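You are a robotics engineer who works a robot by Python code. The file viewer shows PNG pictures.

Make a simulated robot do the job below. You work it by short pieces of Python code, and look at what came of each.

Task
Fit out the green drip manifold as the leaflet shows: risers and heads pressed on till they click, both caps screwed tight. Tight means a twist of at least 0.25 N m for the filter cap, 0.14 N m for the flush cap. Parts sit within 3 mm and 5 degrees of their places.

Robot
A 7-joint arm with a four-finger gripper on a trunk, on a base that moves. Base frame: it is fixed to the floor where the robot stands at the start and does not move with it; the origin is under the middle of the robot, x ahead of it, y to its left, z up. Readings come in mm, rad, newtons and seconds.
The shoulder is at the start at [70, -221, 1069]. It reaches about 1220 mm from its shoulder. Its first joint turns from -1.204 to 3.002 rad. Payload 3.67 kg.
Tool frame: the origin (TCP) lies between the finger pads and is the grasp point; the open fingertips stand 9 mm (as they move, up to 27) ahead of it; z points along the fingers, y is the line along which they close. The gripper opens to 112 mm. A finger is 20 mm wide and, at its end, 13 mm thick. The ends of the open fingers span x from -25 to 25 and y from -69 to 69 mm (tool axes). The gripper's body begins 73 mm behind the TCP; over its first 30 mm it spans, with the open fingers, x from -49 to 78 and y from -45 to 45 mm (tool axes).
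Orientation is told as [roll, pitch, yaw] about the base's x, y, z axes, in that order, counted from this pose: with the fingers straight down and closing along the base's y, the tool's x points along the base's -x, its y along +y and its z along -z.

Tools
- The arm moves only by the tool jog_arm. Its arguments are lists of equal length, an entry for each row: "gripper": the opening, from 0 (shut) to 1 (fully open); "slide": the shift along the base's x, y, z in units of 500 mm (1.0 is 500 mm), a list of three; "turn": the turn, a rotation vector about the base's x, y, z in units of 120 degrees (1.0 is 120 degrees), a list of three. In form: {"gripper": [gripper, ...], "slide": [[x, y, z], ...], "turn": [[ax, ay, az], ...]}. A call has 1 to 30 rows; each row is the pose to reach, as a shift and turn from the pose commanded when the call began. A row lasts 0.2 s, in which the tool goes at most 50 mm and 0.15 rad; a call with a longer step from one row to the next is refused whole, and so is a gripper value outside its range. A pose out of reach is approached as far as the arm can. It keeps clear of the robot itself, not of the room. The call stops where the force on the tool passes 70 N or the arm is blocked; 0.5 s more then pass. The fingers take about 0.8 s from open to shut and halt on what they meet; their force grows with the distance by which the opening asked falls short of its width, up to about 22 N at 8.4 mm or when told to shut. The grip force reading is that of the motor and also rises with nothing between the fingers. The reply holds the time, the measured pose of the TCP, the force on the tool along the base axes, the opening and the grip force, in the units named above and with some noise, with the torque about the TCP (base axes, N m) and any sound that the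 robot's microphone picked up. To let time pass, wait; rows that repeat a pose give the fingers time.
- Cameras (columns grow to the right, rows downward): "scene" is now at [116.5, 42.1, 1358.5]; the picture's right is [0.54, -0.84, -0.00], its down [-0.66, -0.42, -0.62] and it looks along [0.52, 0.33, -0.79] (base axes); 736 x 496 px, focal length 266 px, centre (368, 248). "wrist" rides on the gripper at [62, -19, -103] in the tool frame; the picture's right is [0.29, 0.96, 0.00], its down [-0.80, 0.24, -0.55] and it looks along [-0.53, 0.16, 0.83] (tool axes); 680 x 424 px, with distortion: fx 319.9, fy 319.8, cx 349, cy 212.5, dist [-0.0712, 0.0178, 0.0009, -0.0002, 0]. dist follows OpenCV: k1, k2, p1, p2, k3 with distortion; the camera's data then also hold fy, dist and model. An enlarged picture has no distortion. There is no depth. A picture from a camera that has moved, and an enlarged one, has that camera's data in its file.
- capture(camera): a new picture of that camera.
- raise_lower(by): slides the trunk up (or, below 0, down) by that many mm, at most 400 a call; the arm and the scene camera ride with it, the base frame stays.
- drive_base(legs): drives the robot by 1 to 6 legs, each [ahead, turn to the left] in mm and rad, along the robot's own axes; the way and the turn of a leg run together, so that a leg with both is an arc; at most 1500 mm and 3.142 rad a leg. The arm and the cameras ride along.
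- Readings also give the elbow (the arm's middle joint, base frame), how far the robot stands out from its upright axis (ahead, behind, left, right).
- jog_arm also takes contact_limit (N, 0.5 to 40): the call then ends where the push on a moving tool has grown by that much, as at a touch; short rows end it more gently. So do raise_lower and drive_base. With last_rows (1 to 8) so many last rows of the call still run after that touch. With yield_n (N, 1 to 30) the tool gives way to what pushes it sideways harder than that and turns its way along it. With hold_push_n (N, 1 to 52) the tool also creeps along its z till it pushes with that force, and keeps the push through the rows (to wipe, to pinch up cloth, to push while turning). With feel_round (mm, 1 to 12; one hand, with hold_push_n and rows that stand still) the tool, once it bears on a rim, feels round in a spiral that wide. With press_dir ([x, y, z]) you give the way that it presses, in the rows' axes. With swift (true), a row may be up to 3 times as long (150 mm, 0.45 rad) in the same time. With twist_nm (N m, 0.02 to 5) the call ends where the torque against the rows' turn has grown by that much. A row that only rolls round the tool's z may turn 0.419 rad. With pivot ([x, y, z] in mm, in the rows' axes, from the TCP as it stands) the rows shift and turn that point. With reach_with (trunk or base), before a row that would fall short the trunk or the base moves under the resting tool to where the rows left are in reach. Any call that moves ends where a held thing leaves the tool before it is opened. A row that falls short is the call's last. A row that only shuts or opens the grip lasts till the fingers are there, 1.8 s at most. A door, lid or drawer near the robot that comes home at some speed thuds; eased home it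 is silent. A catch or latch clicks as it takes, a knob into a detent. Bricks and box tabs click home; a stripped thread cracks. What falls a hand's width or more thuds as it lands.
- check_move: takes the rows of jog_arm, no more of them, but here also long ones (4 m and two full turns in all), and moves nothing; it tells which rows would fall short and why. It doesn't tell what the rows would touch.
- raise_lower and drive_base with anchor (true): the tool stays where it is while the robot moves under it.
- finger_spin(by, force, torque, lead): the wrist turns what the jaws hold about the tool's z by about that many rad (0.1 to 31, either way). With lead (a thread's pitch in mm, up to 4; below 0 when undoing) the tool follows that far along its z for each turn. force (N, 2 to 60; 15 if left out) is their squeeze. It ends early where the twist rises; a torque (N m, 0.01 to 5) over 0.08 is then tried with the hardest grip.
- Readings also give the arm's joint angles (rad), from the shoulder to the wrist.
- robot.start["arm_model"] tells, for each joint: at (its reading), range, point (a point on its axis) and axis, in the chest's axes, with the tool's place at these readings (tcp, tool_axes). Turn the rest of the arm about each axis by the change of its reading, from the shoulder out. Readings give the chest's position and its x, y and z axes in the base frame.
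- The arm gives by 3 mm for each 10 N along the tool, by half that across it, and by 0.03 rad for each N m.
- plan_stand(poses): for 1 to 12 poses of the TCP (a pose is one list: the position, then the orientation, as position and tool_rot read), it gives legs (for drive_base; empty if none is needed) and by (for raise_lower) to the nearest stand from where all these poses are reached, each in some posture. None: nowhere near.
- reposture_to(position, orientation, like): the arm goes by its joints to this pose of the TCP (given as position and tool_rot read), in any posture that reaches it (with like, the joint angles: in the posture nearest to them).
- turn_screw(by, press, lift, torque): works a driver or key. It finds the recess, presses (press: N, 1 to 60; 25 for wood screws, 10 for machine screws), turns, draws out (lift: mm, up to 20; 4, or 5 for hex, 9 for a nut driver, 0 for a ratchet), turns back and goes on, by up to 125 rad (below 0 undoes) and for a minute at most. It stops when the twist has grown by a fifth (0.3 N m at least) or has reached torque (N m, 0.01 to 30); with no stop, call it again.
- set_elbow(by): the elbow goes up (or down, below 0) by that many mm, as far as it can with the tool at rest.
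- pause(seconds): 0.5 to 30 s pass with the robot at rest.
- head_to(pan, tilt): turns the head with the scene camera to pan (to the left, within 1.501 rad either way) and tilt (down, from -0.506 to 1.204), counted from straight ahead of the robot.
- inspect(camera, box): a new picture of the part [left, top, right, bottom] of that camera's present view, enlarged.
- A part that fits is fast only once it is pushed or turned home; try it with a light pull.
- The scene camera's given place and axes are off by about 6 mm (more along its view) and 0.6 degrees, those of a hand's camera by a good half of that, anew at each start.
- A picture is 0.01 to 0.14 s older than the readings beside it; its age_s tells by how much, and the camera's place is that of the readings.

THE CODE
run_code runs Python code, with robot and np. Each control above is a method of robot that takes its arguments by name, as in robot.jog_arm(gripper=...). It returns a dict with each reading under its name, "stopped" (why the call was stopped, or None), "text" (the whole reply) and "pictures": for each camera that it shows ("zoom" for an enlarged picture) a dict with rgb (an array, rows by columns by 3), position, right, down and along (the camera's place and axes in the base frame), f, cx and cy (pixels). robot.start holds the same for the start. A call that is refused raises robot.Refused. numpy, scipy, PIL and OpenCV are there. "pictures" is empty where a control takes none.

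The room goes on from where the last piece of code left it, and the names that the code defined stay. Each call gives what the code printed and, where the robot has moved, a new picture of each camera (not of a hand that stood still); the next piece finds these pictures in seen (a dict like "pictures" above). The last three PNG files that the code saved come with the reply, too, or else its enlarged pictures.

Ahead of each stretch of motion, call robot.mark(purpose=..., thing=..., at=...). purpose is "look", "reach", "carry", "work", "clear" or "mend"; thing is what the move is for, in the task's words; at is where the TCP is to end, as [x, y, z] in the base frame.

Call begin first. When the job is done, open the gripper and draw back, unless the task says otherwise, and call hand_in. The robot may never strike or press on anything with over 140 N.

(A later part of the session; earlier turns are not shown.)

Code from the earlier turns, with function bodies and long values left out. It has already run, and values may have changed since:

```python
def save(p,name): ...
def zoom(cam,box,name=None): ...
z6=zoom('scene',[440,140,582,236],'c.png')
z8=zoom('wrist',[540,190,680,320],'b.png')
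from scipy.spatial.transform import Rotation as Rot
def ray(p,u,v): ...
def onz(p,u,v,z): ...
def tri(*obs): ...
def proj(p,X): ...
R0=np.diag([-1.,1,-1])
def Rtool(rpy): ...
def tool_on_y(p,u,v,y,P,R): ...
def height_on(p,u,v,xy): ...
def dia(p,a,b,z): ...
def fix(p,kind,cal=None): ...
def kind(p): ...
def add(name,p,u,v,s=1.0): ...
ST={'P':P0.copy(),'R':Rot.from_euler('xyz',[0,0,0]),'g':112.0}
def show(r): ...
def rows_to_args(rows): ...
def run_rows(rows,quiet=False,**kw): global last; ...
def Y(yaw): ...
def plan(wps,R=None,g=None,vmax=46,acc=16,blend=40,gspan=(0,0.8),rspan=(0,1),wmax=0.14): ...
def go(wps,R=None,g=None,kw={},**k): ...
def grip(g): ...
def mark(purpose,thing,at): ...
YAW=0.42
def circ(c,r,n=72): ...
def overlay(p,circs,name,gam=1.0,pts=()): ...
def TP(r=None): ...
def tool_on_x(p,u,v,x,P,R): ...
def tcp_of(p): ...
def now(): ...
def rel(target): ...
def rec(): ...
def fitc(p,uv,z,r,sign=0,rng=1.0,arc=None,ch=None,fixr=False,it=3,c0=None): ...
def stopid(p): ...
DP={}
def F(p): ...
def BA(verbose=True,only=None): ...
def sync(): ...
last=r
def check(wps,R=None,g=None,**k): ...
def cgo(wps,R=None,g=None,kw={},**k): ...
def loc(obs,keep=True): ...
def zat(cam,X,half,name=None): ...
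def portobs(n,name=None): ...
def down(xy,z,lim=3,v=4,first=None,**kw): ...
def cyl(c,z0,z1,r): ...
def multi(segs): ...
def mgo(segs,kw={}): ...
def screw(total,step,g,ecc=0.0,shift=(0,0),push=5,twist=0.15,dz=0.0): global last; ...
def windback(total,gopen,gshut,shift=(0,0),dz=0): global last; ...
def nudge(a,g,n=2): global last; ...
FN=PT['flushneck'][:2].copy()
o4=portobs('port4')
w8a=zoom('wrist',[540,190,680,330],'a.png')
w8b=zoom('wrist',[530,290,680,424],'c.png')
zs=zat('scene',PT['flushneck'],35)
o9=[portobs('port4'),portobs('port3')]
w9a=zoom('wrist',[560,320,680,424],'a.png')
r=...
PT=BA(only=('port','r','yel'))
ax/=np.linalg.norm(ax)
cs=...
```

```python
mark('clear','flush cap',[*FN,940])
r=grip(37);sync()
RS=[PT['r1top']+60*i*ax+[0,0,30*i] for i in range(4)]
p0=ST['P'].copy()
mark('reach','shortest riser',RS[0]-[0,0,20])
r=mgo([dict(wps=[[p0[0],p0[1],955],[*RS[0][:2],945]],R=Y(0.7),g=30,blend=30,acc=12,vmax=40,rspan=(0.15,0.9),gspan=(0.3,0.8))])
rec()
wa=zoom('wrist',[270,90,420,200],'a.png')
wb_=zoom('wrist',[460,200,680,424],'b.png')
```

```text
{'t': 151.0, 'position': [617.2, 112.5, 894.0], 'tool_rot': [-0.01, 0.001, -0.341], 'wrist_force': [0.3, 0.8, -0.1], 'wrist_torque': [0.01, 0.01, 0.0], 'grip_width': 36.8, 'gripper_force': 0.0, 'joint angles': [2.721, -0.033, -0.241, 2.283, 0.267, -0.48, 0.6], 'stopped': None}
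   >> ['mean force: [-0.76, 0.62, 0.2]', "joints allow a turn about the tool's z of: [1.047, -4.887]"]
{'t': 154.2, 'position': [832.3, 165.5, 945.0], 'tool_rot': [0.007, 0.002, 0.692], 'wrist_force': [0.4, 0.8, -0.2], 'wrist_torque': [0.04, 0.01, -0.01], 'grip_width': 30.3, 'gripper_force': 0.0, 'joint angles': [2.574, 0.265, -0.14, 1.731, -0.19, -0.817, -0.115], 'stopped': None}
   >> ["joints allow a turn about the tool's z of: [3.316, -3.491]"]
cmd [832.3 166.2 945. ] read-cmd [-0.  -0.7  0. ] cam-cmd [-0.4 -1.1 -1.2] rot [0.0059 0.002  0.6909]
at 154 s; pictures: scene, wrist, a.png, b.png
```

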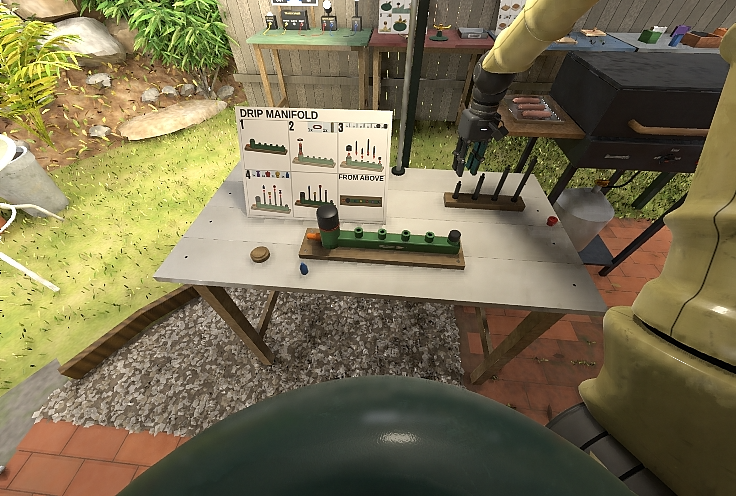

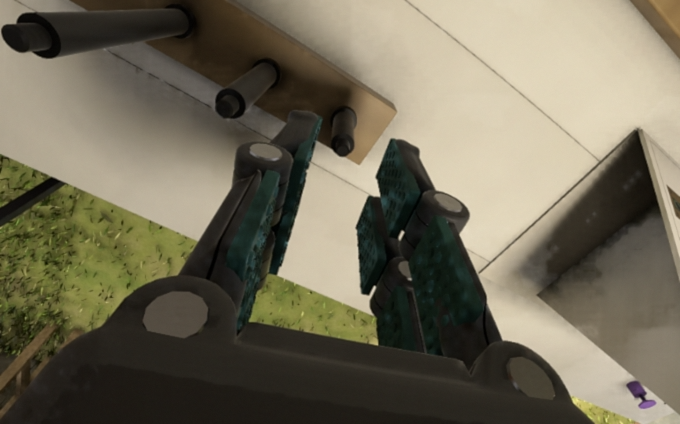

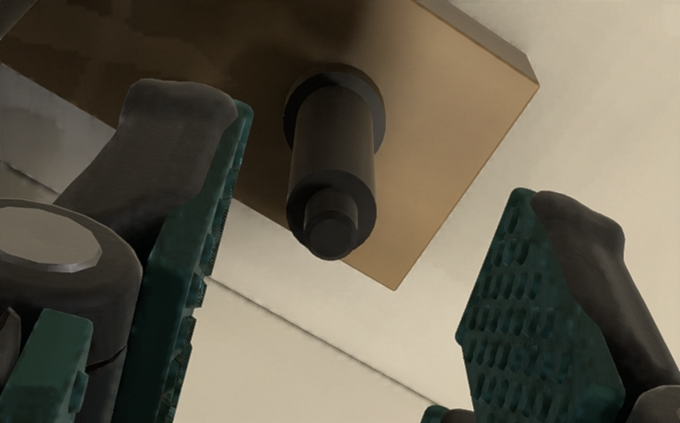

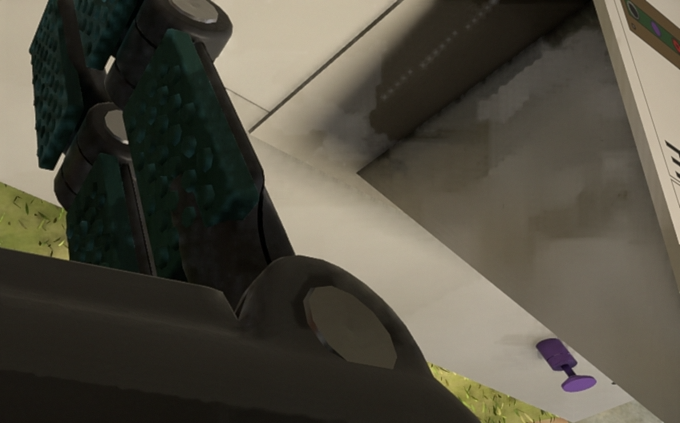

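```python
w11a=wa;w11b=zoom('wrist',[600,360,680,424],'b.png');w11c=zoom('wrist',[0,0,290,150],'c.png');w11d=wb_
add('rackc2',wa,538.5,86.5,1.5);add('rackc3',wa,394.5,291.5,1.5)
f=fitc(wa,(330,238),880,3.1,sign=0,rng=0.5);print(f)
add('r1top',wa,330,238,2)
print('purple',onz(F(wb_),549,346,798.5))
overlay(wa,cyl(RS[0],826,870,7)+[(RS[0],3.1)],'a.png',0.6)
```

```text
(array([331.2784, 240.6674]), array([832.6324, 167.23  , 880.    ]), 3.28, 0.08)
purple [682.7378 778.8453 798.5   ]
at 154 s; pictures: b.png, c.png, a.png
```

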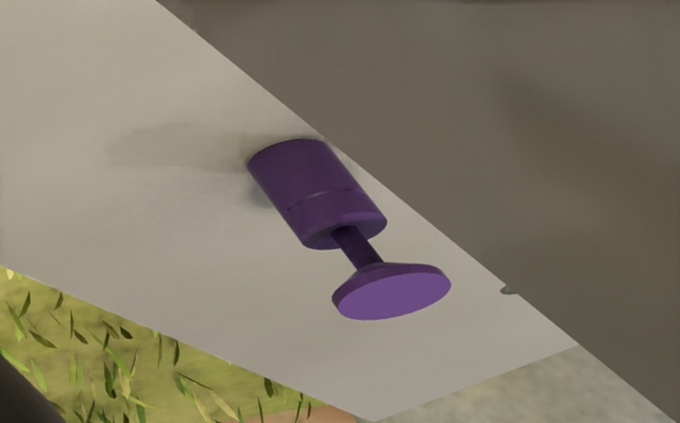

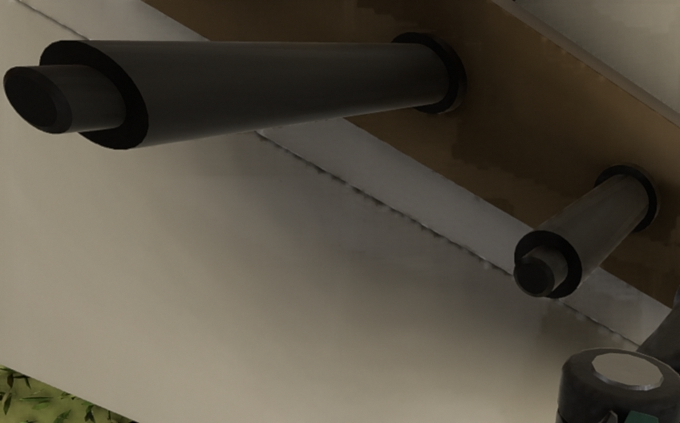

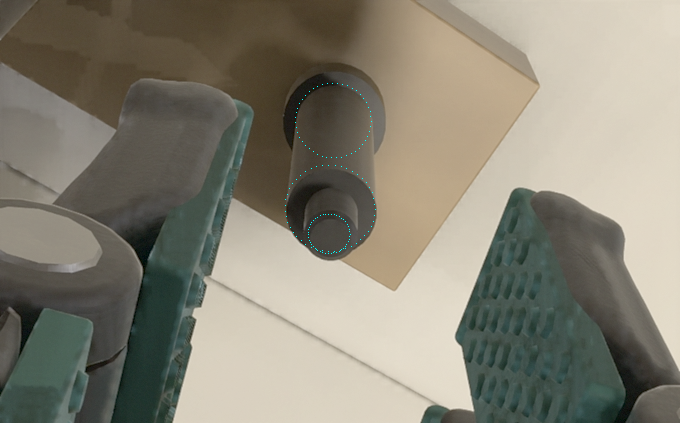

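```python
add('r2top',w11c,533,277,2);add('r3top',w11c,33,99,3)
P,R=tcp_of(wa)
ST['R']=Rot.from_euler('xyz',[0.0065,0.002,0.692])
tg=[*(ST['P'][:2]+f[1][:2]-P[:2]),860]
r=cgo([[*tg[:2],915],tg],R=Y(0.69),g=26,vmax=20,acc=7)
r=grip(0);rec()
wa=zoom('wrist',[260,130,420,330],'a.png')
zs=zat('scene',RS[0]-[0,0,20],40,'b.png')
```

```text
{'t': 156.1, 'position': [832.5, 168.1, 858.6], 'tool_rot': [-0.004, -0.003, 0.693], 'wrist_force': [-0.8, -0.7, 0.2], 'wrist_torque': [-0.01, 0.01, -0.01], 'grip_width': 26.9, 'gripper_force': 0.1, 'joint angles': [2.459, 0.271, -0.136, 1.751, -0.195, -0.677, -0.108], 'stopped': None}
   >> ["joints allow a turn about the tool's z of: [3.84, -3.491]"]
{'t': 156.6, 'position': [832.7, 168.1, 858.4], 'tool_rot': [-0.003, -0.003, 0.693], 'wrist_force': [-0.5, -0.2, -0.6], 'wrist_torque': [0.01, 0.0, -0.03], 'grip_width': 9.0, 'gripper_force': 22.1, 'joint angles': [2.457, 0.271, -0.136, 1.751, -0.195, -0.677, -0.108], 'stopped': None}
   >> ['mean force: [-0.15, -0.35, 0.07]', "joints allow a turn about the tool's z of: [3.84, -3.491]"]
cmd [833.1 168.3 860. ] read-cmd [-0.4 -0.2 -1.6] cam-cmd [ 0.4 -0.  -2. ] rot [-0.0035 -0.0033  0.6913]
at 157 s; pictures: scene, wrist, a.png, b.png
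```

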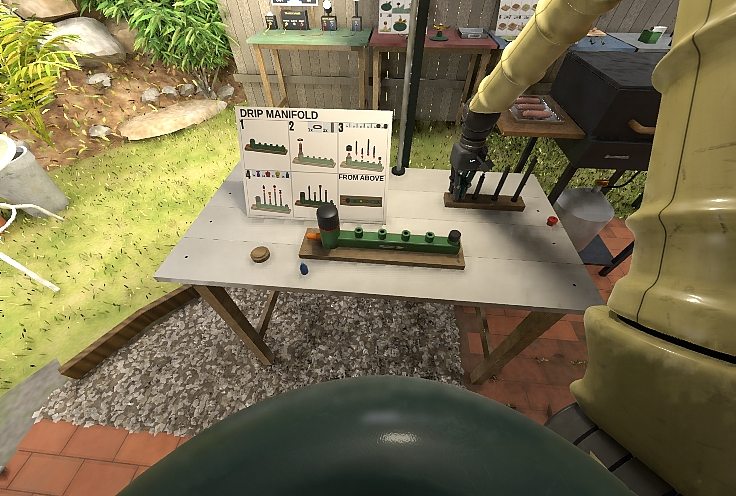

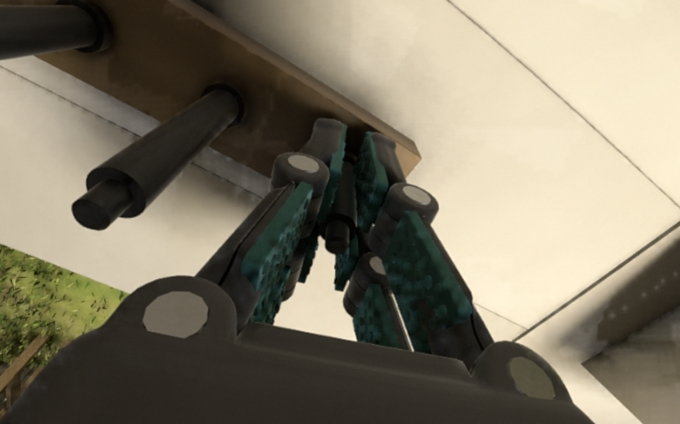

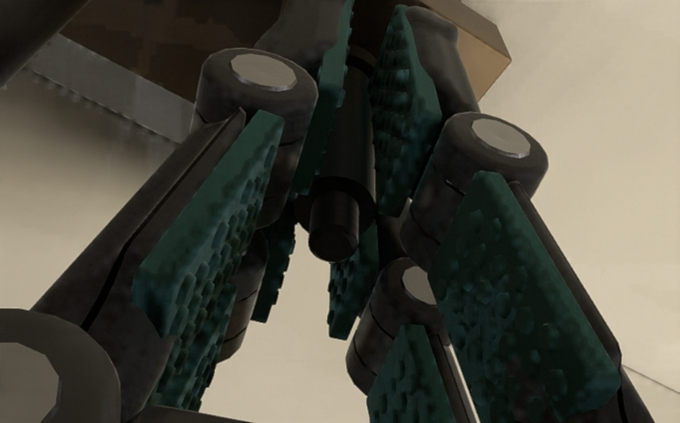

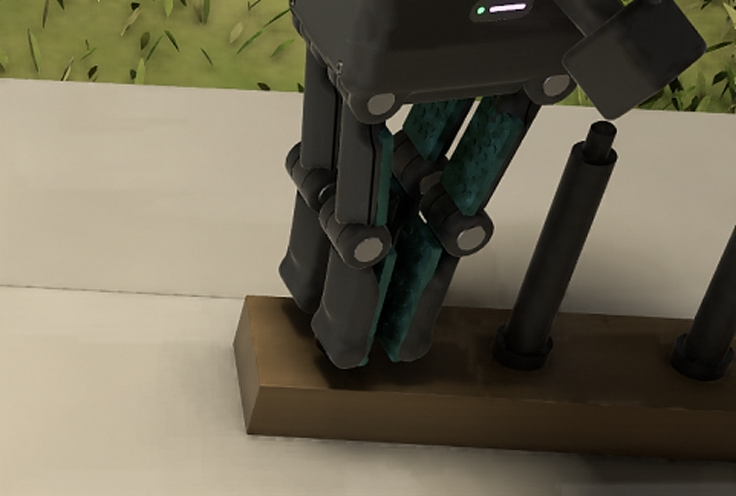

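```python
ST['P'][2]-=1.5;ST['R']=Rot.from_euler('xyz',[-0.002,-0.002,0.691])
pt=PT['port2'][:2].copy()
mark('carry','shortest riser',[*pt,909])
p0=ST['P'].copy()
r=mgo([dict(wps=[p0+[0,0,22]],vmax=12,acc=6),dict(wps=[p0+[0,0,100],[*pt,965],[*pt,933]],R=Y(YAW),blend=40,acc=11,vmax=40,rspan=(0.15,0.85))])
rec()
wa=zoom('wrist',[280,90,410,190],'a.png')
zs=zat('scene',PT['port2']+[0,0,15],35,'b.png')
```

```text
{'t': 160.7, 'position': [541.7, 275.6, 932.9], 'tool_rot': [0.006, -0.004, 0.424], 'wrist_force': [-0.2, 0.1, -0.3], 'wrist_torque': [0.0, -0.02, 0.0], 'grip_width': 9.0, 'gripper_force': 22.1, 'joint angles': [2.766, -0.101, 0.112, 2.171, 0.099, -0.585, 0.342], 'stopped': None}
   >> ["joints allow a turn about the tool's z of: [0.698, -4.538]"]
cmd [541.1 275.8 933. ] read-cmd [ 0.6 -0.2 -0.1] cam-cmd [-0.7 -0.1  0.3] rot [ 0.004  -0.0024  0.423 ]
at 161 s; pictures: scene, wrist, a.png, b.png
```

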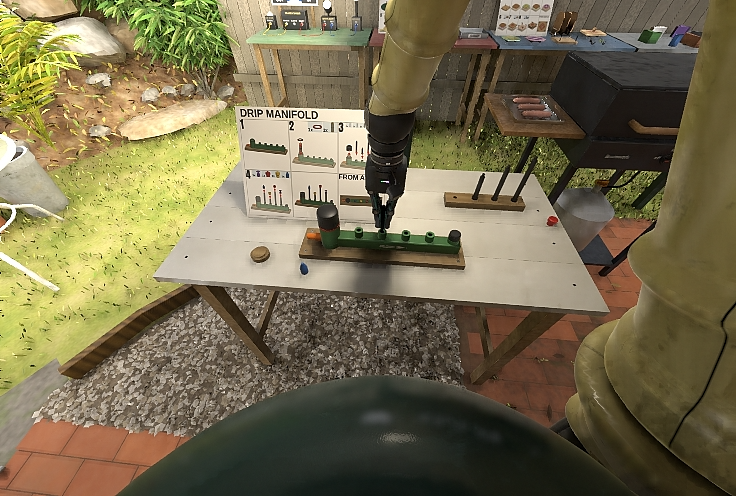

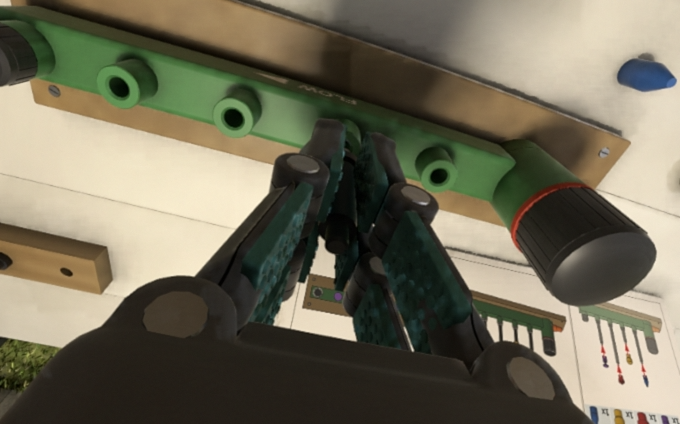

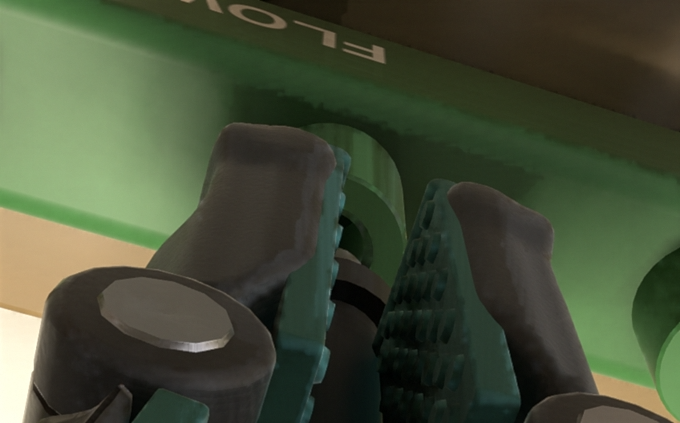

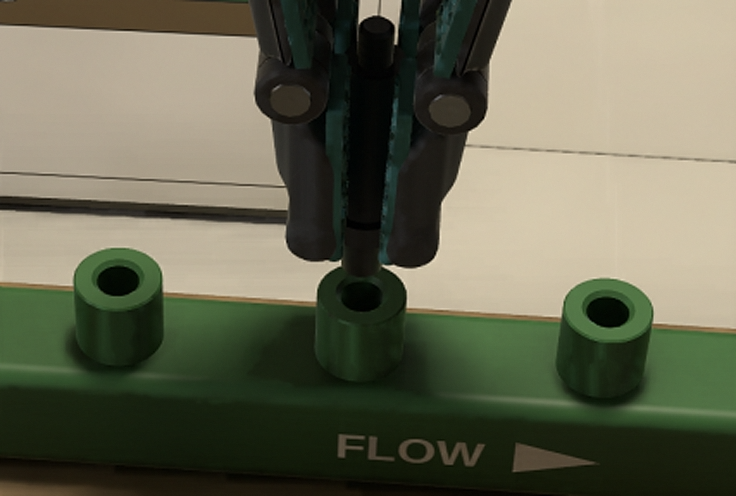

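```python
def where(obs):
    loc(obs);p=obs[0][1];return tcp_of(fix(p,None,DP[stopid(p)]))
P,R=where([portobs('port1'),portobs('port3'),portobs('port4')])
e=Rot.from_matrix(R@R0.T).as_euler('xyz');print(e,'tip',P+R@[0,0,52])
ST['R']=Rot.from_euler('xyz',[0.004,-0.003,0.423])
c=ST['P'][:2]+pt-P[:2]
mark('work','shortest riser',[*pt,909])
r=cgo([[*c,927]],R=Y(YAW),acc=3)
P,R=where([portobs('port1'),portobs('port3'),portobs('port4')]);tip=P+R@[0,0,52];print('tip',tip,pt)
assert np.linalg.norm(tip[:2]-pt)<1.2
c=ST['P'][:2]+0.7*(pt-tip[:2])
r=down(c,904,8,2.5,first=925);rec()
zs=zat('scene',PT['port2']+[0,0,15],35,'b.png')
```

```text
port1 (array([515.9585, 330.2709, 870.8515]), 6.47, 0.02)
port3 (array([565.6418, 220.6049, 870.893 ]), 6.47, 0.02)
port4 (array([590.6886, 165.5961, 870.9034]), 6.32, 0.08)
loc [540.88 276.2  932.85] cmd [541.11 275.81 933.  ] res [ 0.2 -0.4 -0.9  0.6  0.6 -0.1]
[ 0.0042 -0.0025  0.4237] tip [540.9094 276.4527 880.8461]
{'t': 161.5, 'position': [541.2, 276.3, 927.8], 'tool_rot': [-0.002, 0.003, 0.416], 'wrist_force': [0.1, 0.6, -0.1], 'wrist_torque': [0.01, -0.03, -0.01], 'grip_width': 9.0, 'gripper_force': 21.7, 'joint angles': [2.756, -0.106, 0.11, 2.168, 0.103, -0.585, 0.347], 'stopped': None}
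   >> ["joints allow a turn about the tool's z of: [0.698, -4.538]"]
port1 (array([516.0998, 330.4464, 870.8515]), 6.46, 0.02)
port3 (array([565.5612, 220.9298, 870.893 ]), 6.46, 0.02)
port4 (array([590.4495, 166.1011, 870.9034]), 6.33, 0.08)
loc [541.11 276.59 927.3 ] cmd [541.34 275.41 927.  ] res [ 0.3 -0.7 -0.8  0.6  0.3  0. ]
tip [541.0526 276.4137 875.3035] [541.1109 275.8063]
{'t': 164.2, 'position': [541.8, 276.8, 909.1], 'tool_rot': [0.003, -0.003, 0.419], 'wrist_force': [-2.2, 3.1, -0.9], 'wrist_torque': [0.03, -0.04, 0.02], 'grip_width': 9.0, 'gripper_force': 21.6, 'joint angles': [2.724, -0.105, 0.11, 2.178, 0.105, -0.536, 0.344], 'stopped': "stopped in row 11: the force on the tool changed by as much as was asked; the commanded pose now lies on the row's line, as far along as the tool got"}
   >> ["joints allow a turn about the tool's z of: [0.698, -4.538]", 'heard: snap', "stopped in row 11: the force on the tool changed by as much as was asked; the commanded pose now lies on the row's line, as far along as the tool got"]
cmd [541.4 275.  908.4] read-cmd [0.4 1.8 0.7] cam-cmd [ 0.2  2.3 -0.7] rot [ 0.004  -0.0023  0.4174]
at 164 s; pictures: scene, wrist, b.png
```

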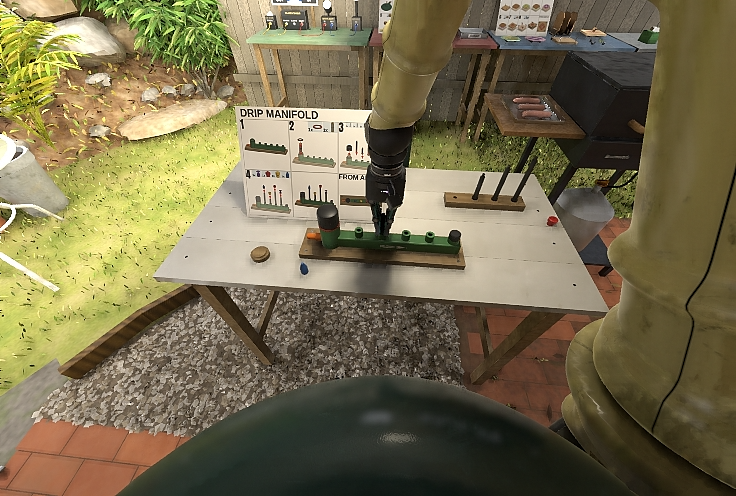

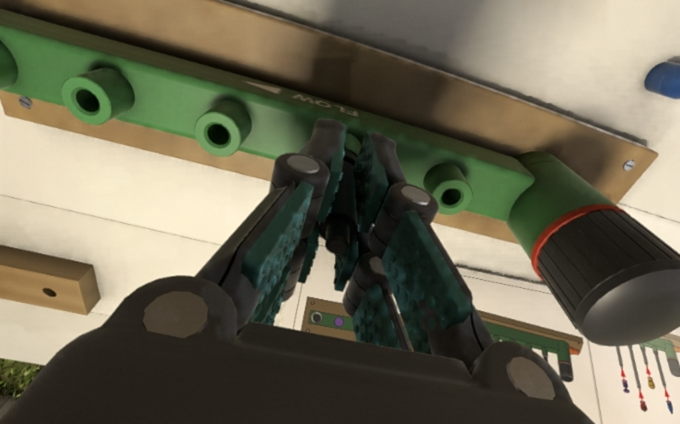

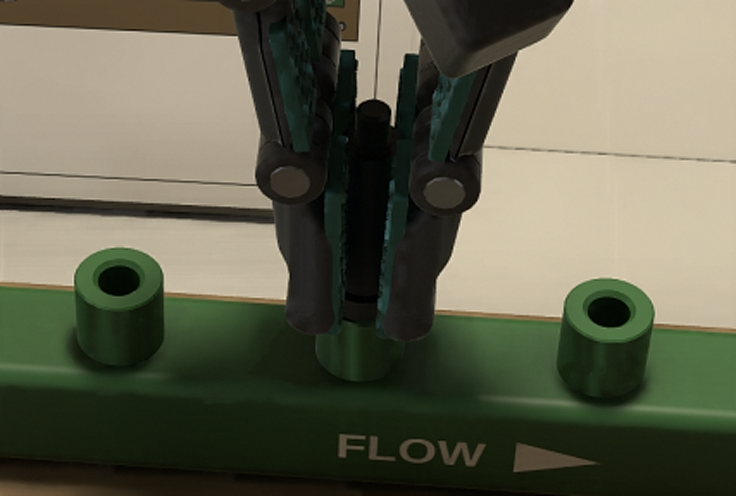

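```python
def tug(d=1.6):
    p=ST['P']+[0,0,d]
    r=run_rows([(p,ST['R'],ST['g'])]*3)
    return r
r=tug()
```

```text
{'t': 164.8, 'position': [541.7, 276.9, 909.1], 'tool_rot': [0.001, -0.005, 0.418], 'wrist_force': [0.4, 4.2, -6.6], 'wrist_torque': [0.23, 0.0, 0.01], 'grip_width': 9.0, 'gripper_force': 22.2, 'joint angles': [2.726, -0.108, 0.11, 2.18, 0.105, -0.536, 0.346], 'stopped': None}
   >> ['mean force: [0.35, 5.58, -7.32]', "joints allow a turn about the tool's z of: [0.698, -4.538]"]
at 165 s; pictures: scene, wrist
```

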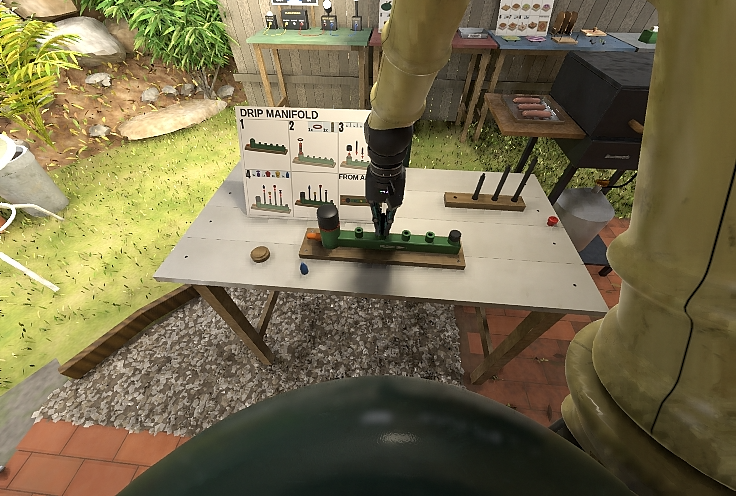

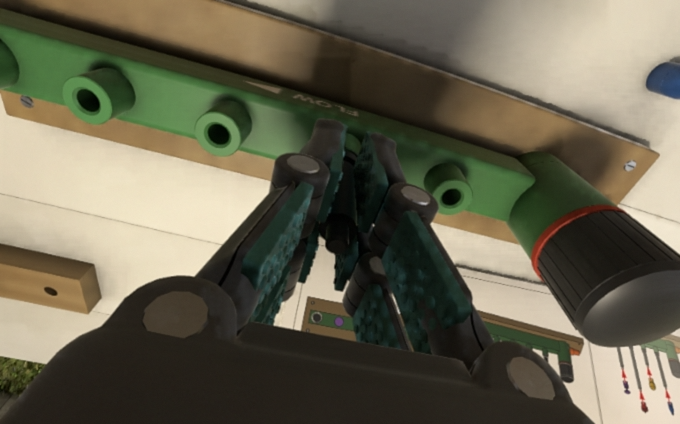

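```python
P,R=where([portobs('port1'),portobs('port3'),portobs('port4')]);print('axis at port',P+R@[0,0,38],PT['port2'])
mark('clear','shortest riser',[*pt,975])
r=grip(28)
def resync(wcmd=0.4):
    P,Rr=now();m=(P+np.array(last['position']))/2
    ST['P']=wcmd*ST['P']+(1-wcmd)*m
resync()
p0=ST['P'].copy();k=1
mark('reach','90 mm riser',RS[k]-[0,0,20])
r=mgo([dict(wps=[[p0[0],p0[1],1000],[*RS[k][:2],975],[*RS[k][:2],955]],R=Y(YAW),blend=25,acc=11,vmax=42)])
rec()
def riser_here(k,name='a.png'):
    wa=zat('wrist',RS[k],65);P,R=tcp_of(wa)
    f=fitc(wa,None,RS[k][2]-10,7,sign=1,rng=3,c0=RS[k]-[0,0,10],arc=(-70,120),fixr=True);print(f,P)
    overlay(wa,[(f[1],7),(f[1]+[0,0,9],4)],name,0.6)
    return f[1][:2]-P[:2]
d=riser_here(k);print(d)
```

```text
port1 (array([516.2194, 330.884 , 870.8515]), 6.28, 0.1)
port3 (array([565.8669, 221.1565, 870.893 ]), 6.47, 0.02)
port4 (array([590.8244, 166.3266, 870.9034]), 6.4, 0.06)
loc [541.29 276.07 907.97] cmd [541.38 274.99 910.01] res [ 0.2 -0.6 -0.5  0.8  0.3 -0.2]
axis at port [541.3659 276.0618 869.9744] [541.1109 275.8063 870.8547]
{'t': 166.2, 'position': [541.9, 276.8, 908.8], 'tool_rot': [0.002, -0.002, 0.417], 'wrist_force': [0.0, -0.1, 0.4], 'wrist_torque': [-0.01, 0.02, -0.02], 'grip_width': 27.9, 'gripper_force': 0.2, 'joint angles': [2.723, -0.106, 0.11, 2.176, 0.105, -0.536, 0.346], 'stopped': None}
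   >> ['mean force: [0.21, 0.05, 0.5]', "joints allow a turn about the tool's z of: [0.698, -4.538]"]
{'t': 170.4, 'position': [855.5, 111.3, 957.7], 'tool_rot': [-0.002, -0.002, 0.416], 'wrist_force': [-0.3, -1.2, -0.9], 'wrist_torque': [0.03, 0.02, -0.01], 'grip_width': 27.9, 'gripper_force': 0.1, 'joint angles': [2.604, 0.265, -0.25, 1.724, -0.129, -0.833, 0.026], 'stopped': None}
   >> ["joints allow a turn about the tool's z of: [3.665, -3.665]"]
cmd [857.2 111.6 955. ] read-cmd [-1.7 -0.3  2.7] cam-cmd [-1.8 -0.1  2.4] rot [-0.0022  0.0002  0.4173]
(array([350.7557, 186.5118]), array([857.6005, 113.1459, 899.9682]), 7.0, 0.05) [855.4221 111.5347 957.4473]
[2.1785 1.6112]
at 170 s; pictures: scene, wrist, a.png
```

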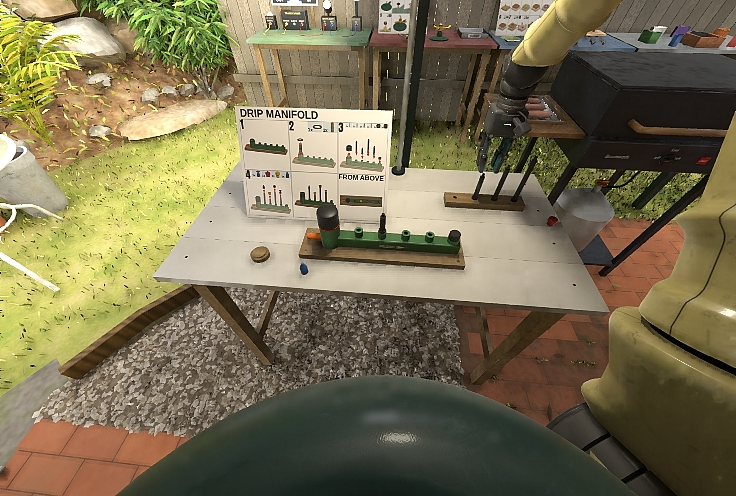

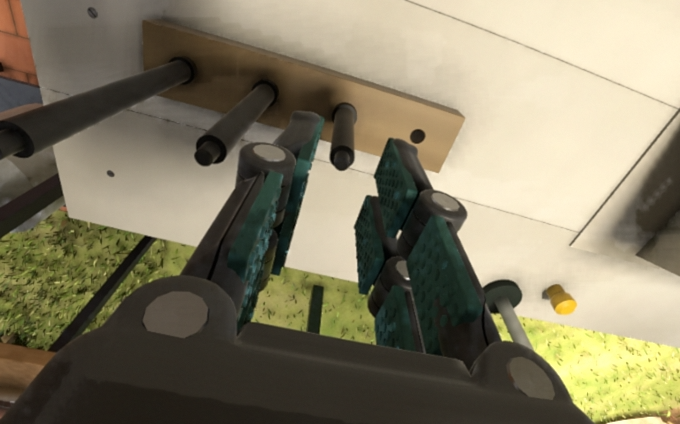

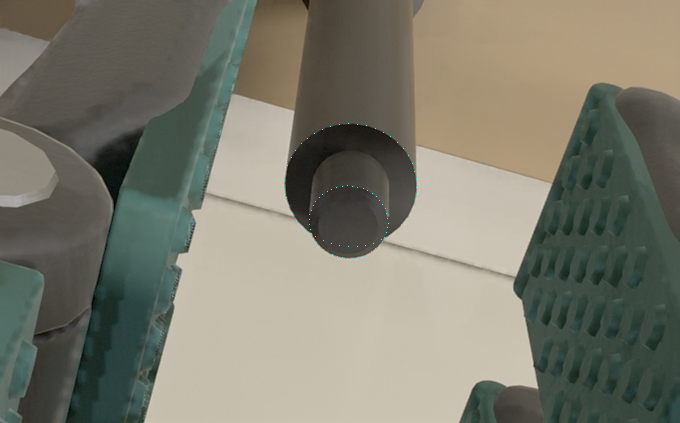

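```python
w12a=zoom('wrist',[470,220,640,350],'c.png');w12b=zoom('wrist',[60,0,480,200])
ST['P']=(now()[0]+np.array(last['position']))/2
def take_riser(k,d,name):
    tg=[*(ST['P'][:2]+d),RS[k][2]-28]
    mark('reach',name,tg)
    r=cgo([[*tg[:2],ST['P'][2]-18],tg],vmax=20,acc=7,blend=8)
    r=grip(0);rec()
    assert 7<r['grip_width']<12
    return (now()[0][2]+r['position'][2]+ST['P'][2])/3-820.3
def carry_riser(port,L,name,zfly):
    pt=PT[port][:2].copy()
    mark('carry',name,[*pt,871+L])
    p0=ST['P'].copy()
    r=mgo([dict(wps=[p0+[0,0,22]],vmax=12,acc=6),dict(wps=[[p0[0],p0[1],zfly+L],[*pt,zfly+L],[*pt,871+L+21]],R=Y(YAW),blend=35,acc=11,vmax=40)])
    rec()
L=take_riser(1,d,'90 mm riser');print(L)
carry_riser('port4',L,'90 mm riser',930)
zs=zat('scene',PT['port4']+[0,0,15],35,'b.png')
```

```text
{'t': 172.3, 'position': [858.8, 112.3, 881.2], 'tool_rot': [-0.002, -0.002, 0.416], 'wrist_force': [-0.6, 0.0, -0.1], 'wrist_torque': [0.0, -0.02, 0.02], 'grip_width': 27.9, 'gripper_force': 0.1, 'joint angles': [2.499, 0.288, -0.236, 1.738, -0.127, -0.716, 0.024], 'stopped': None}
   >> ["joints allow a turn about the tool's z of: [3.84, -3.665]"]
{'t': 173.1, 'position': [858.3, 112.1, 882.0], 'tool_rot': [-0.002, -0.002, 0.416], 'wrist_force': [0.1, 0.6, 0.2], 'wrist_torque': [-0.02, 0.01, 0.0], 'grip_width': 8.8, 'gripper_force': 21.8, 'joint angles': [2.501, 0.288, -0.236, 1.74, -0.127, -0.716, 0.026], 'stopped': None}
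   >> ['mean force: [-0.24, -0.2, -0.04]', "joints allow a turn about the tool's z of: [3.84, -3.665]"]
cmd [857.6 113.  882. ] read-cmd [ 0.7 -0.9  0. ] cam-cmd [-0.8 -0.4 -0.7] rot [-0.0015  0.0007  0.4181]
61.433379796646136
{'t': 177.0, 'position': [592.8, 164.4, 952.9], 'tool_rot': [-0.002, -0.002, 0.416], 'wrist_force': [-0.1, 0.4, 0.4], 'wrist_torque': [0.02, -0.01, -0.01], 'grip_width': 8.8, 'gripper_force': 22.4, 'joint angles': [2.84, 0.023, -0.073, 2.246, -0.003, -0.595, 0.218], 'stopped': None}
   >> ["joints allow a turn about the tool's z of: [1.222, -4.189]"]
cmd [590.8 166.4 953.4] read-cmd [ 2.  -2.  -0.5] cam-cmd [ 1.4 -0.2 -0.6] rot [-0.0013  0.0002  0.4163]
at 177 s; pictures: scene, wrist, c.png, b.png
```

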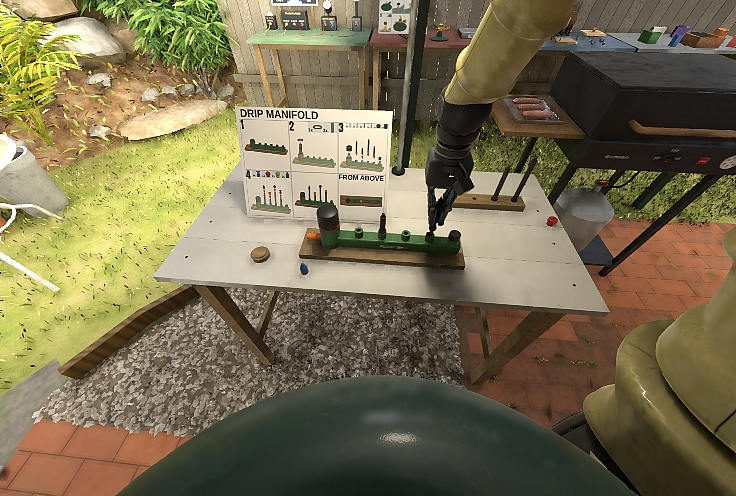

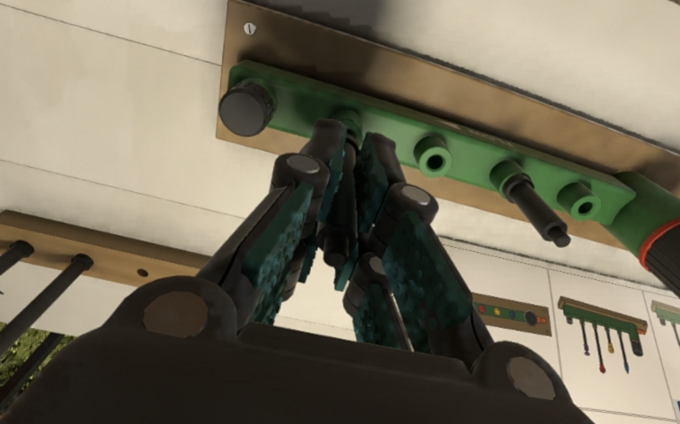

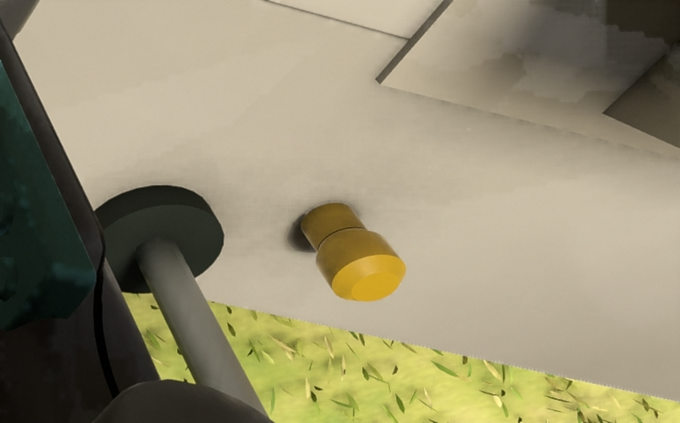

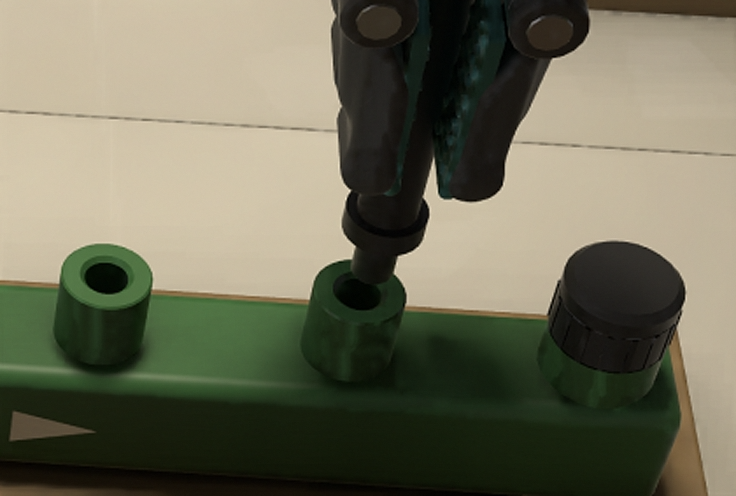

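```python
def screwobs(n):
    p=zat('wrist',PT[n],60)
    f=fitc(p,None,PT[n][2],4,sign=-1,rng=2.5,c0=PT[n],ch=[-0.7,0,1]);print(n,f[1:]);return (n,p,*f[0])
P,R=where([portobs('port1'),portobs('port3'),screwobs('boardscrew')]);tip=P+R@[0,0,L+14];print('tip',tip,PT['port4'])
def show_riser(zs,P,R,L,port):
    overlay(zs,[(P+R@[0,0,L+14],4.7),(P+R@[0,0,L],9.5),(P+R@[0,0,L-6],9.5),(PT[port],6.4),(PT[port],11)],'b.png',0.55)
show_riser(zs,P,R,L,'port4')
```

```text
port1 (array([516.9527, 331.6534, 870.8515]), 6.43, 0.04)
port3 (array([566.4979, 222.0511, 870.893 ]), 6.45, 0.02)
boardscrew (array([590.6568,  81.3247, 817.2677]), 3.58, 0.06)
loc [591.77 165.47 952.75] cmd [590.79 166.42 953.43] res [ 0.5 -0.6 -0.5  0.3 -0.   0.1]
tip [591.7989 165.343  877.3119] [590.7916 166.4215 870.9034]
at 177 s; pictures: b.png
```

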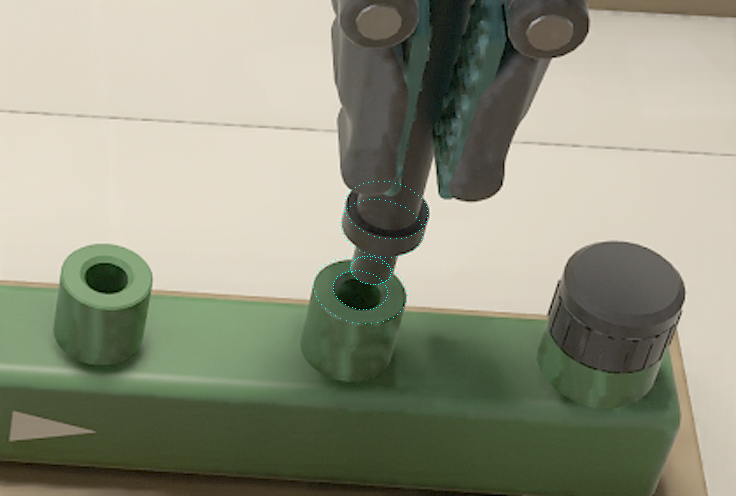

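```python
def press_riser(port,L,tip,name):
    c=ST['P'][:2]+PT[port][:2]+[0.1,0.2]-tip[:2]
    mark('work',name,[*PT[port][:2],871+L])
    r=down(c,871+L-5,9,2.5,first=ST['P'][2]-2);rec()
    if 'snap' in r['text']:
        r=tug();return True
    return False
ok=press_riser('port4',L,tip,'90 mm riser');print(ok,871+L)
zs=zat('scene',PT['port4']+[0,0,15],35,'b.png')
```

```text
{'t': 180.1, 'position': [590.5, 166.7, 931.2], 'tool_rot': [-0.003, 0.001, 0.417], 'wrist_force': [-1.1, 0.4, 1.2], 'wrist_torque': [-0.03, 0.04, 0.08], 'grip_width': 8.8, 'gripper_force': 21.5, 'joint angles': [2.801, 0.024, -0.07, 2.255, -0.002, -0.548, 0.218], 'stopped': "stopped in row 12: the force on the tool changed by as much as was asked; the commanded pose now lies on the row's line, as far along as the tool got"}
   >> ["joints allow a turn about the tool's z of: [1.222, -4.363]", 'heard: snap', "stopped in row 12: the force on the tool changed by as much as was asked; the commanded pose now lies on the row's line, as far along as the tool got"]
cmd [589.9 167.7 931.7] read-cmd [ 0.6 -1.  -0.5] cam-cmd [0.6 0.1 0.5] rot [-0.002  -0.0003  0.4167]
{'t': 180.8, 'position': [590.5, 166.7, 931.2], 'tool_rot': [-0.003, 0.001, 0.417], 'wrist_force': [-1.8, 1.1, -5.8], 'wrist_torque': [-0.02, 0.01, 0.02], 'grip_width': 8.8, 'gripper_force': 21.7, 'joint angles': [2.803, 0.024, -0.07, 2.255, -0.002, -0.548, 0.218], 'stopped': None}
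   >> ['mean force: [-1.08, 0.74, -4.99]', "joints allow a turn about the tool's z of: [1.222, -4.363]"]
True 932.4333797966461
at 181 s; pictures: scene, wrist, b.png
```

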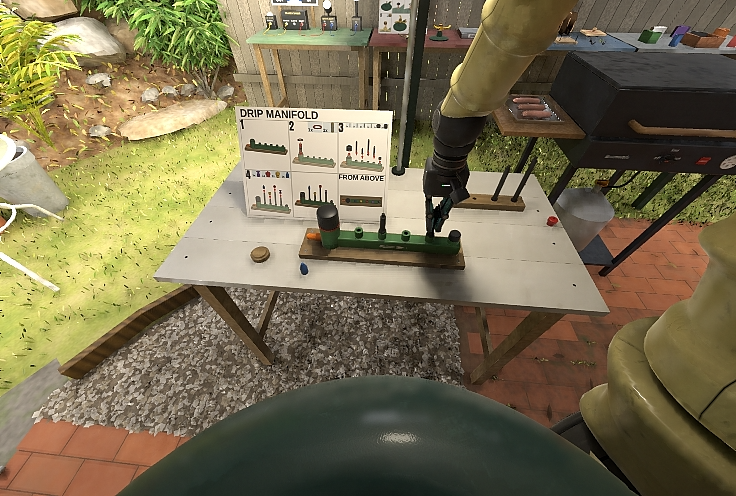

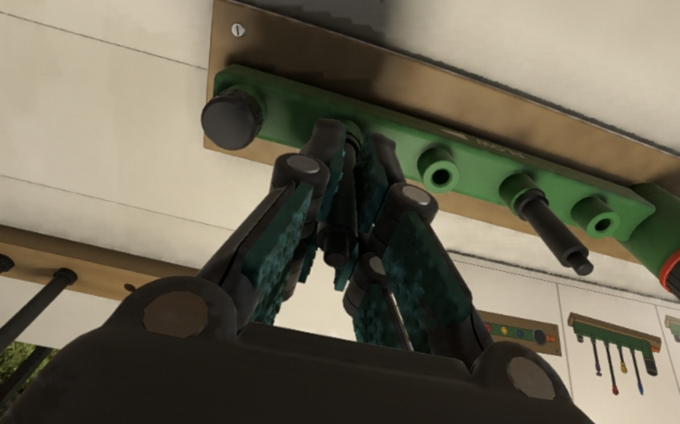

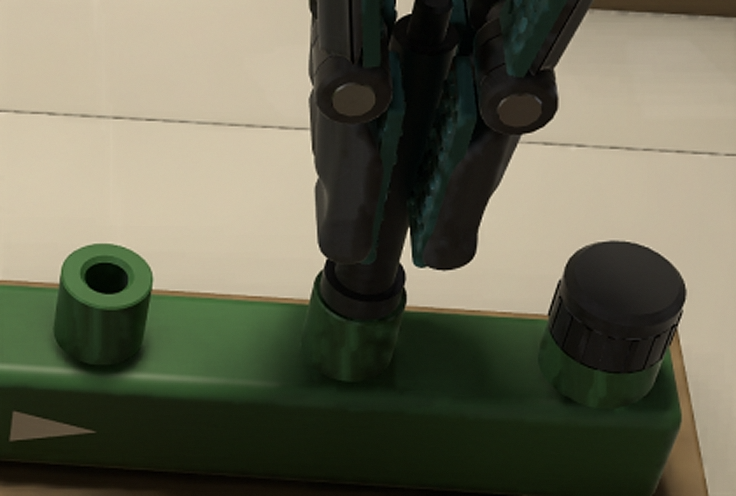

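```python
def next_riser(k,prev,name,zup):
    mark('clear',prev,[*ST['P'][:2],zup])
    r=grip(28);resync()
    p0=ST['P'].copy()
    mark('reach',name,RS[k]-[0,0,28])
    t=RS[k][:2]+[0.4,1.0]
    r=mgo([dict(wps=[[p0[0],p0[1],zup],[*t,RS[k][2]+70],[*t,RS[k][2]+45]],R=Y(YAW),blend=25,acc=11,vmax=42)])
    rec();resync(0.2)
    return riser_here(k)
d=next_riser(2,'90 mm riser','120 mm riser',1025);print(d)
```

```text
{'t': 182.2, 'position': [590.8, 166.6, 931.0], 'tool_rot': [-0.003, 0.001, 0.417], 'wrist_force': [0.0, 0.0, -0.6], 'wrist_torque': [-0.04, 0.06, -0.04], 'grip_width': 27.9, 'gripper_force': 0.1, 'joint angles': [2.801, 0.024, -0.07, 2.253, -0.002, -0.548, 0.218], 'stopped': None}
   >> ['mean force: [-0.52, 0.31, 0.08]', "joints allow a turn about the tool's z of: [1.222, -4.363]"]
{'t': 185.3, 'position': [883.8, 58.7, 987.4], 'tool_rot': [-0.001, 0.001, 0.417], 'wrist_force': [0.4, 0.1, -0.4], 'wrist_torque': [0.0, 0.05, 0.0], 'grip_width': 27.9, 'gripper_force': 0.1, 'joint angles': [2.644, 0.321, -0.309, 1.677, -0.155, -0.899, -0.04], 'stopped': None}
   >> ["joints allow a turn about the tool's z of: [3.84, -3.665]"]
cmd [882.5  58.  985. ] read-cmd [1.3 0.7 2.4] cam-cmd [ 0.8 -0.6  1.6] rot [0.0006 0.0049 0.4164]
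(array([353.3738, 180.1603]), array([882.0962,  58.3069, 929.9682]), 7.0, 0.06) [883.2978  57.45   986.6059]
[-1.2016  0.8568]
at 185 s; pictures: scene, wrist, a.png
```

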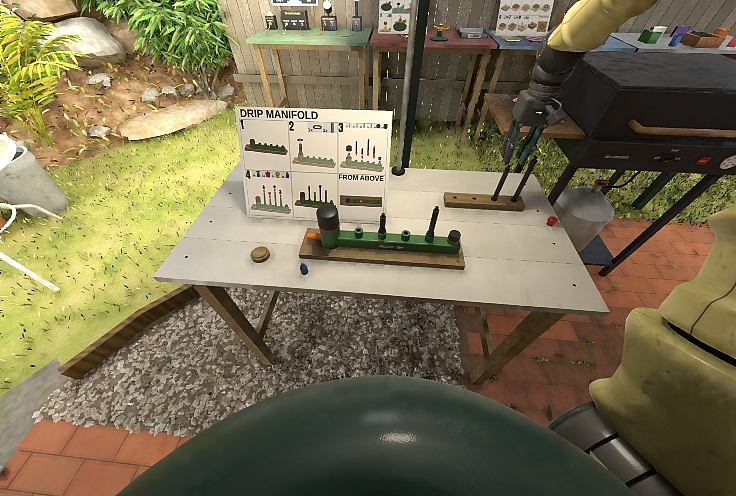

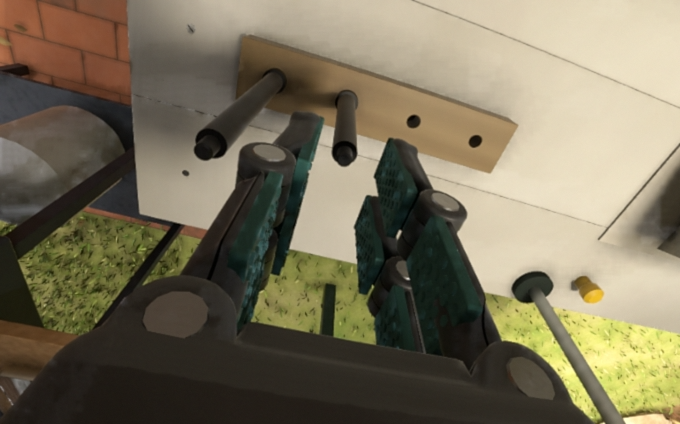

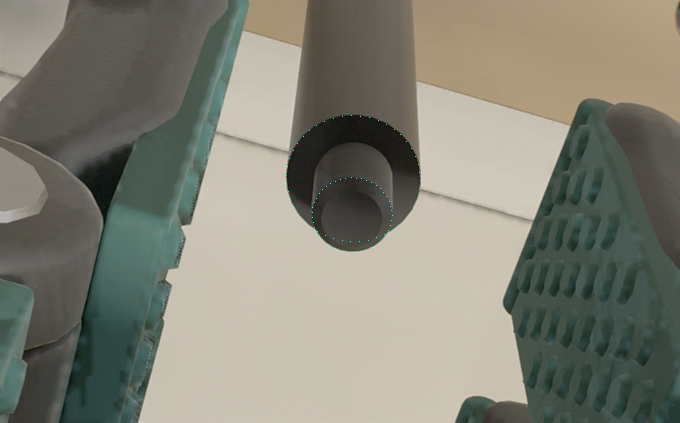

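```python
w13a=zoom('wrist',[490,250,660,424])
L=take_riser(2,d,'120 mm riser');print(L)
carry_riser('port1',L,'120 mm riser',968)
zs=zat('scene',PT['port1']+[0,0,15],35)
P,R=where([portobs('port3'),screwobs('boardscrew3')]);tip=P+R@[0,0,L+14];print('tip',tip,PT['port1'])
show_riser(zs,P,R,L,'port1')
wa=zoom('wrist',[290,80,410,160]);overlay(wa,[(P+R@[0,0,L],9.5),(P+R@[0,0,L-6],9.5),(PT['port1'],6.4),(PT['port1'],11)],'a.png',0.6)
```

```text
{'t': 187.2, 'position': [880.1, 59.1, 909.1], 'tool_rot': [-0.001, 0.001, 0.417], 'wrist_force': [-0.1, -0.3, 0.2], 'wrist_torque': [-0.02, -0.01, -0.02], 'grip_width': 27.9, 'gripper_force': 0.1, 'joint angles': [2.557, 0.351, -0.291, 1.714, -0.169, -0.773, -0.026], 'stopped': None}
   >> ["joints allow a turn about the tool's z of: [4.014, -3.665]"]
{'t': 187.7, 'position': [881.6, 59.1, 909.7], 'tool_rot': [-0.001, 0.001, 0.417], 'wrist_force': [-0.7, 0.1, 0.3], 'wrist_torque': [0.0, 0.01, -0.01], 'grip_width': 11.2, 'gripper_force': 21.7, 'joint angles': [2.557, 0.351, -0.291, 1.716, -0.169, -0.771, -0.026], 'stopped': None}
   >> ['mean force: [0.18, -0.14, 0.02]', "joints allow a turn about the tool's z of: [4.014, -3.665]"]
cmd [882.1  58.9 912. ] read-cmd [-0.5  0.2 -2.3] cam-cmd [-1.  -0.7 -2.3] rot [-0.0018  0.0006  0.4172]
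90.13299224458501
{'t': 193.0, 'position': [515.9, 330.7, 982.1], 'tool_rot': [-0.001, 0.001, 0.417], 'wrist_force': [0.0, 0.4, -0.4], 'wrist_torque': [0.02, 0.02, 0.01], 'grip_width': 11.2, 'gripper_force': 21.5, 'joint angles': [2.822, -0.18, 0.171, 2.08, 0.173, -0.723, 0.38], 'stopped': None}
   >> ["joints allow a turn about the tool's z of: [0.349, -4.538]"]
cmd [516.2 330.5 982.1] read-cmd [-0.3  0.2 -0. ] cam-cmd [0.4 0.1 0. ] rot [-0.0003  0.0018  0.4174]
port3 (array([566.2968, 221.878 , 870.893 ]), 6.46, 0.02)
boardscrew3 (array([426.443 , 442.6967, 817.3169]), 3.58, 0.05)
loc [516.39 329.66 981.64] cmd [516.18 330.46 982.13] res [-0.   0.3 -0.1 -0.6]
tip [516.2379 329.4579 877.5071] [516.1752 330.4558 870.8515]
at 193 s; pictures: scene, wrist, b.png, a.png
```

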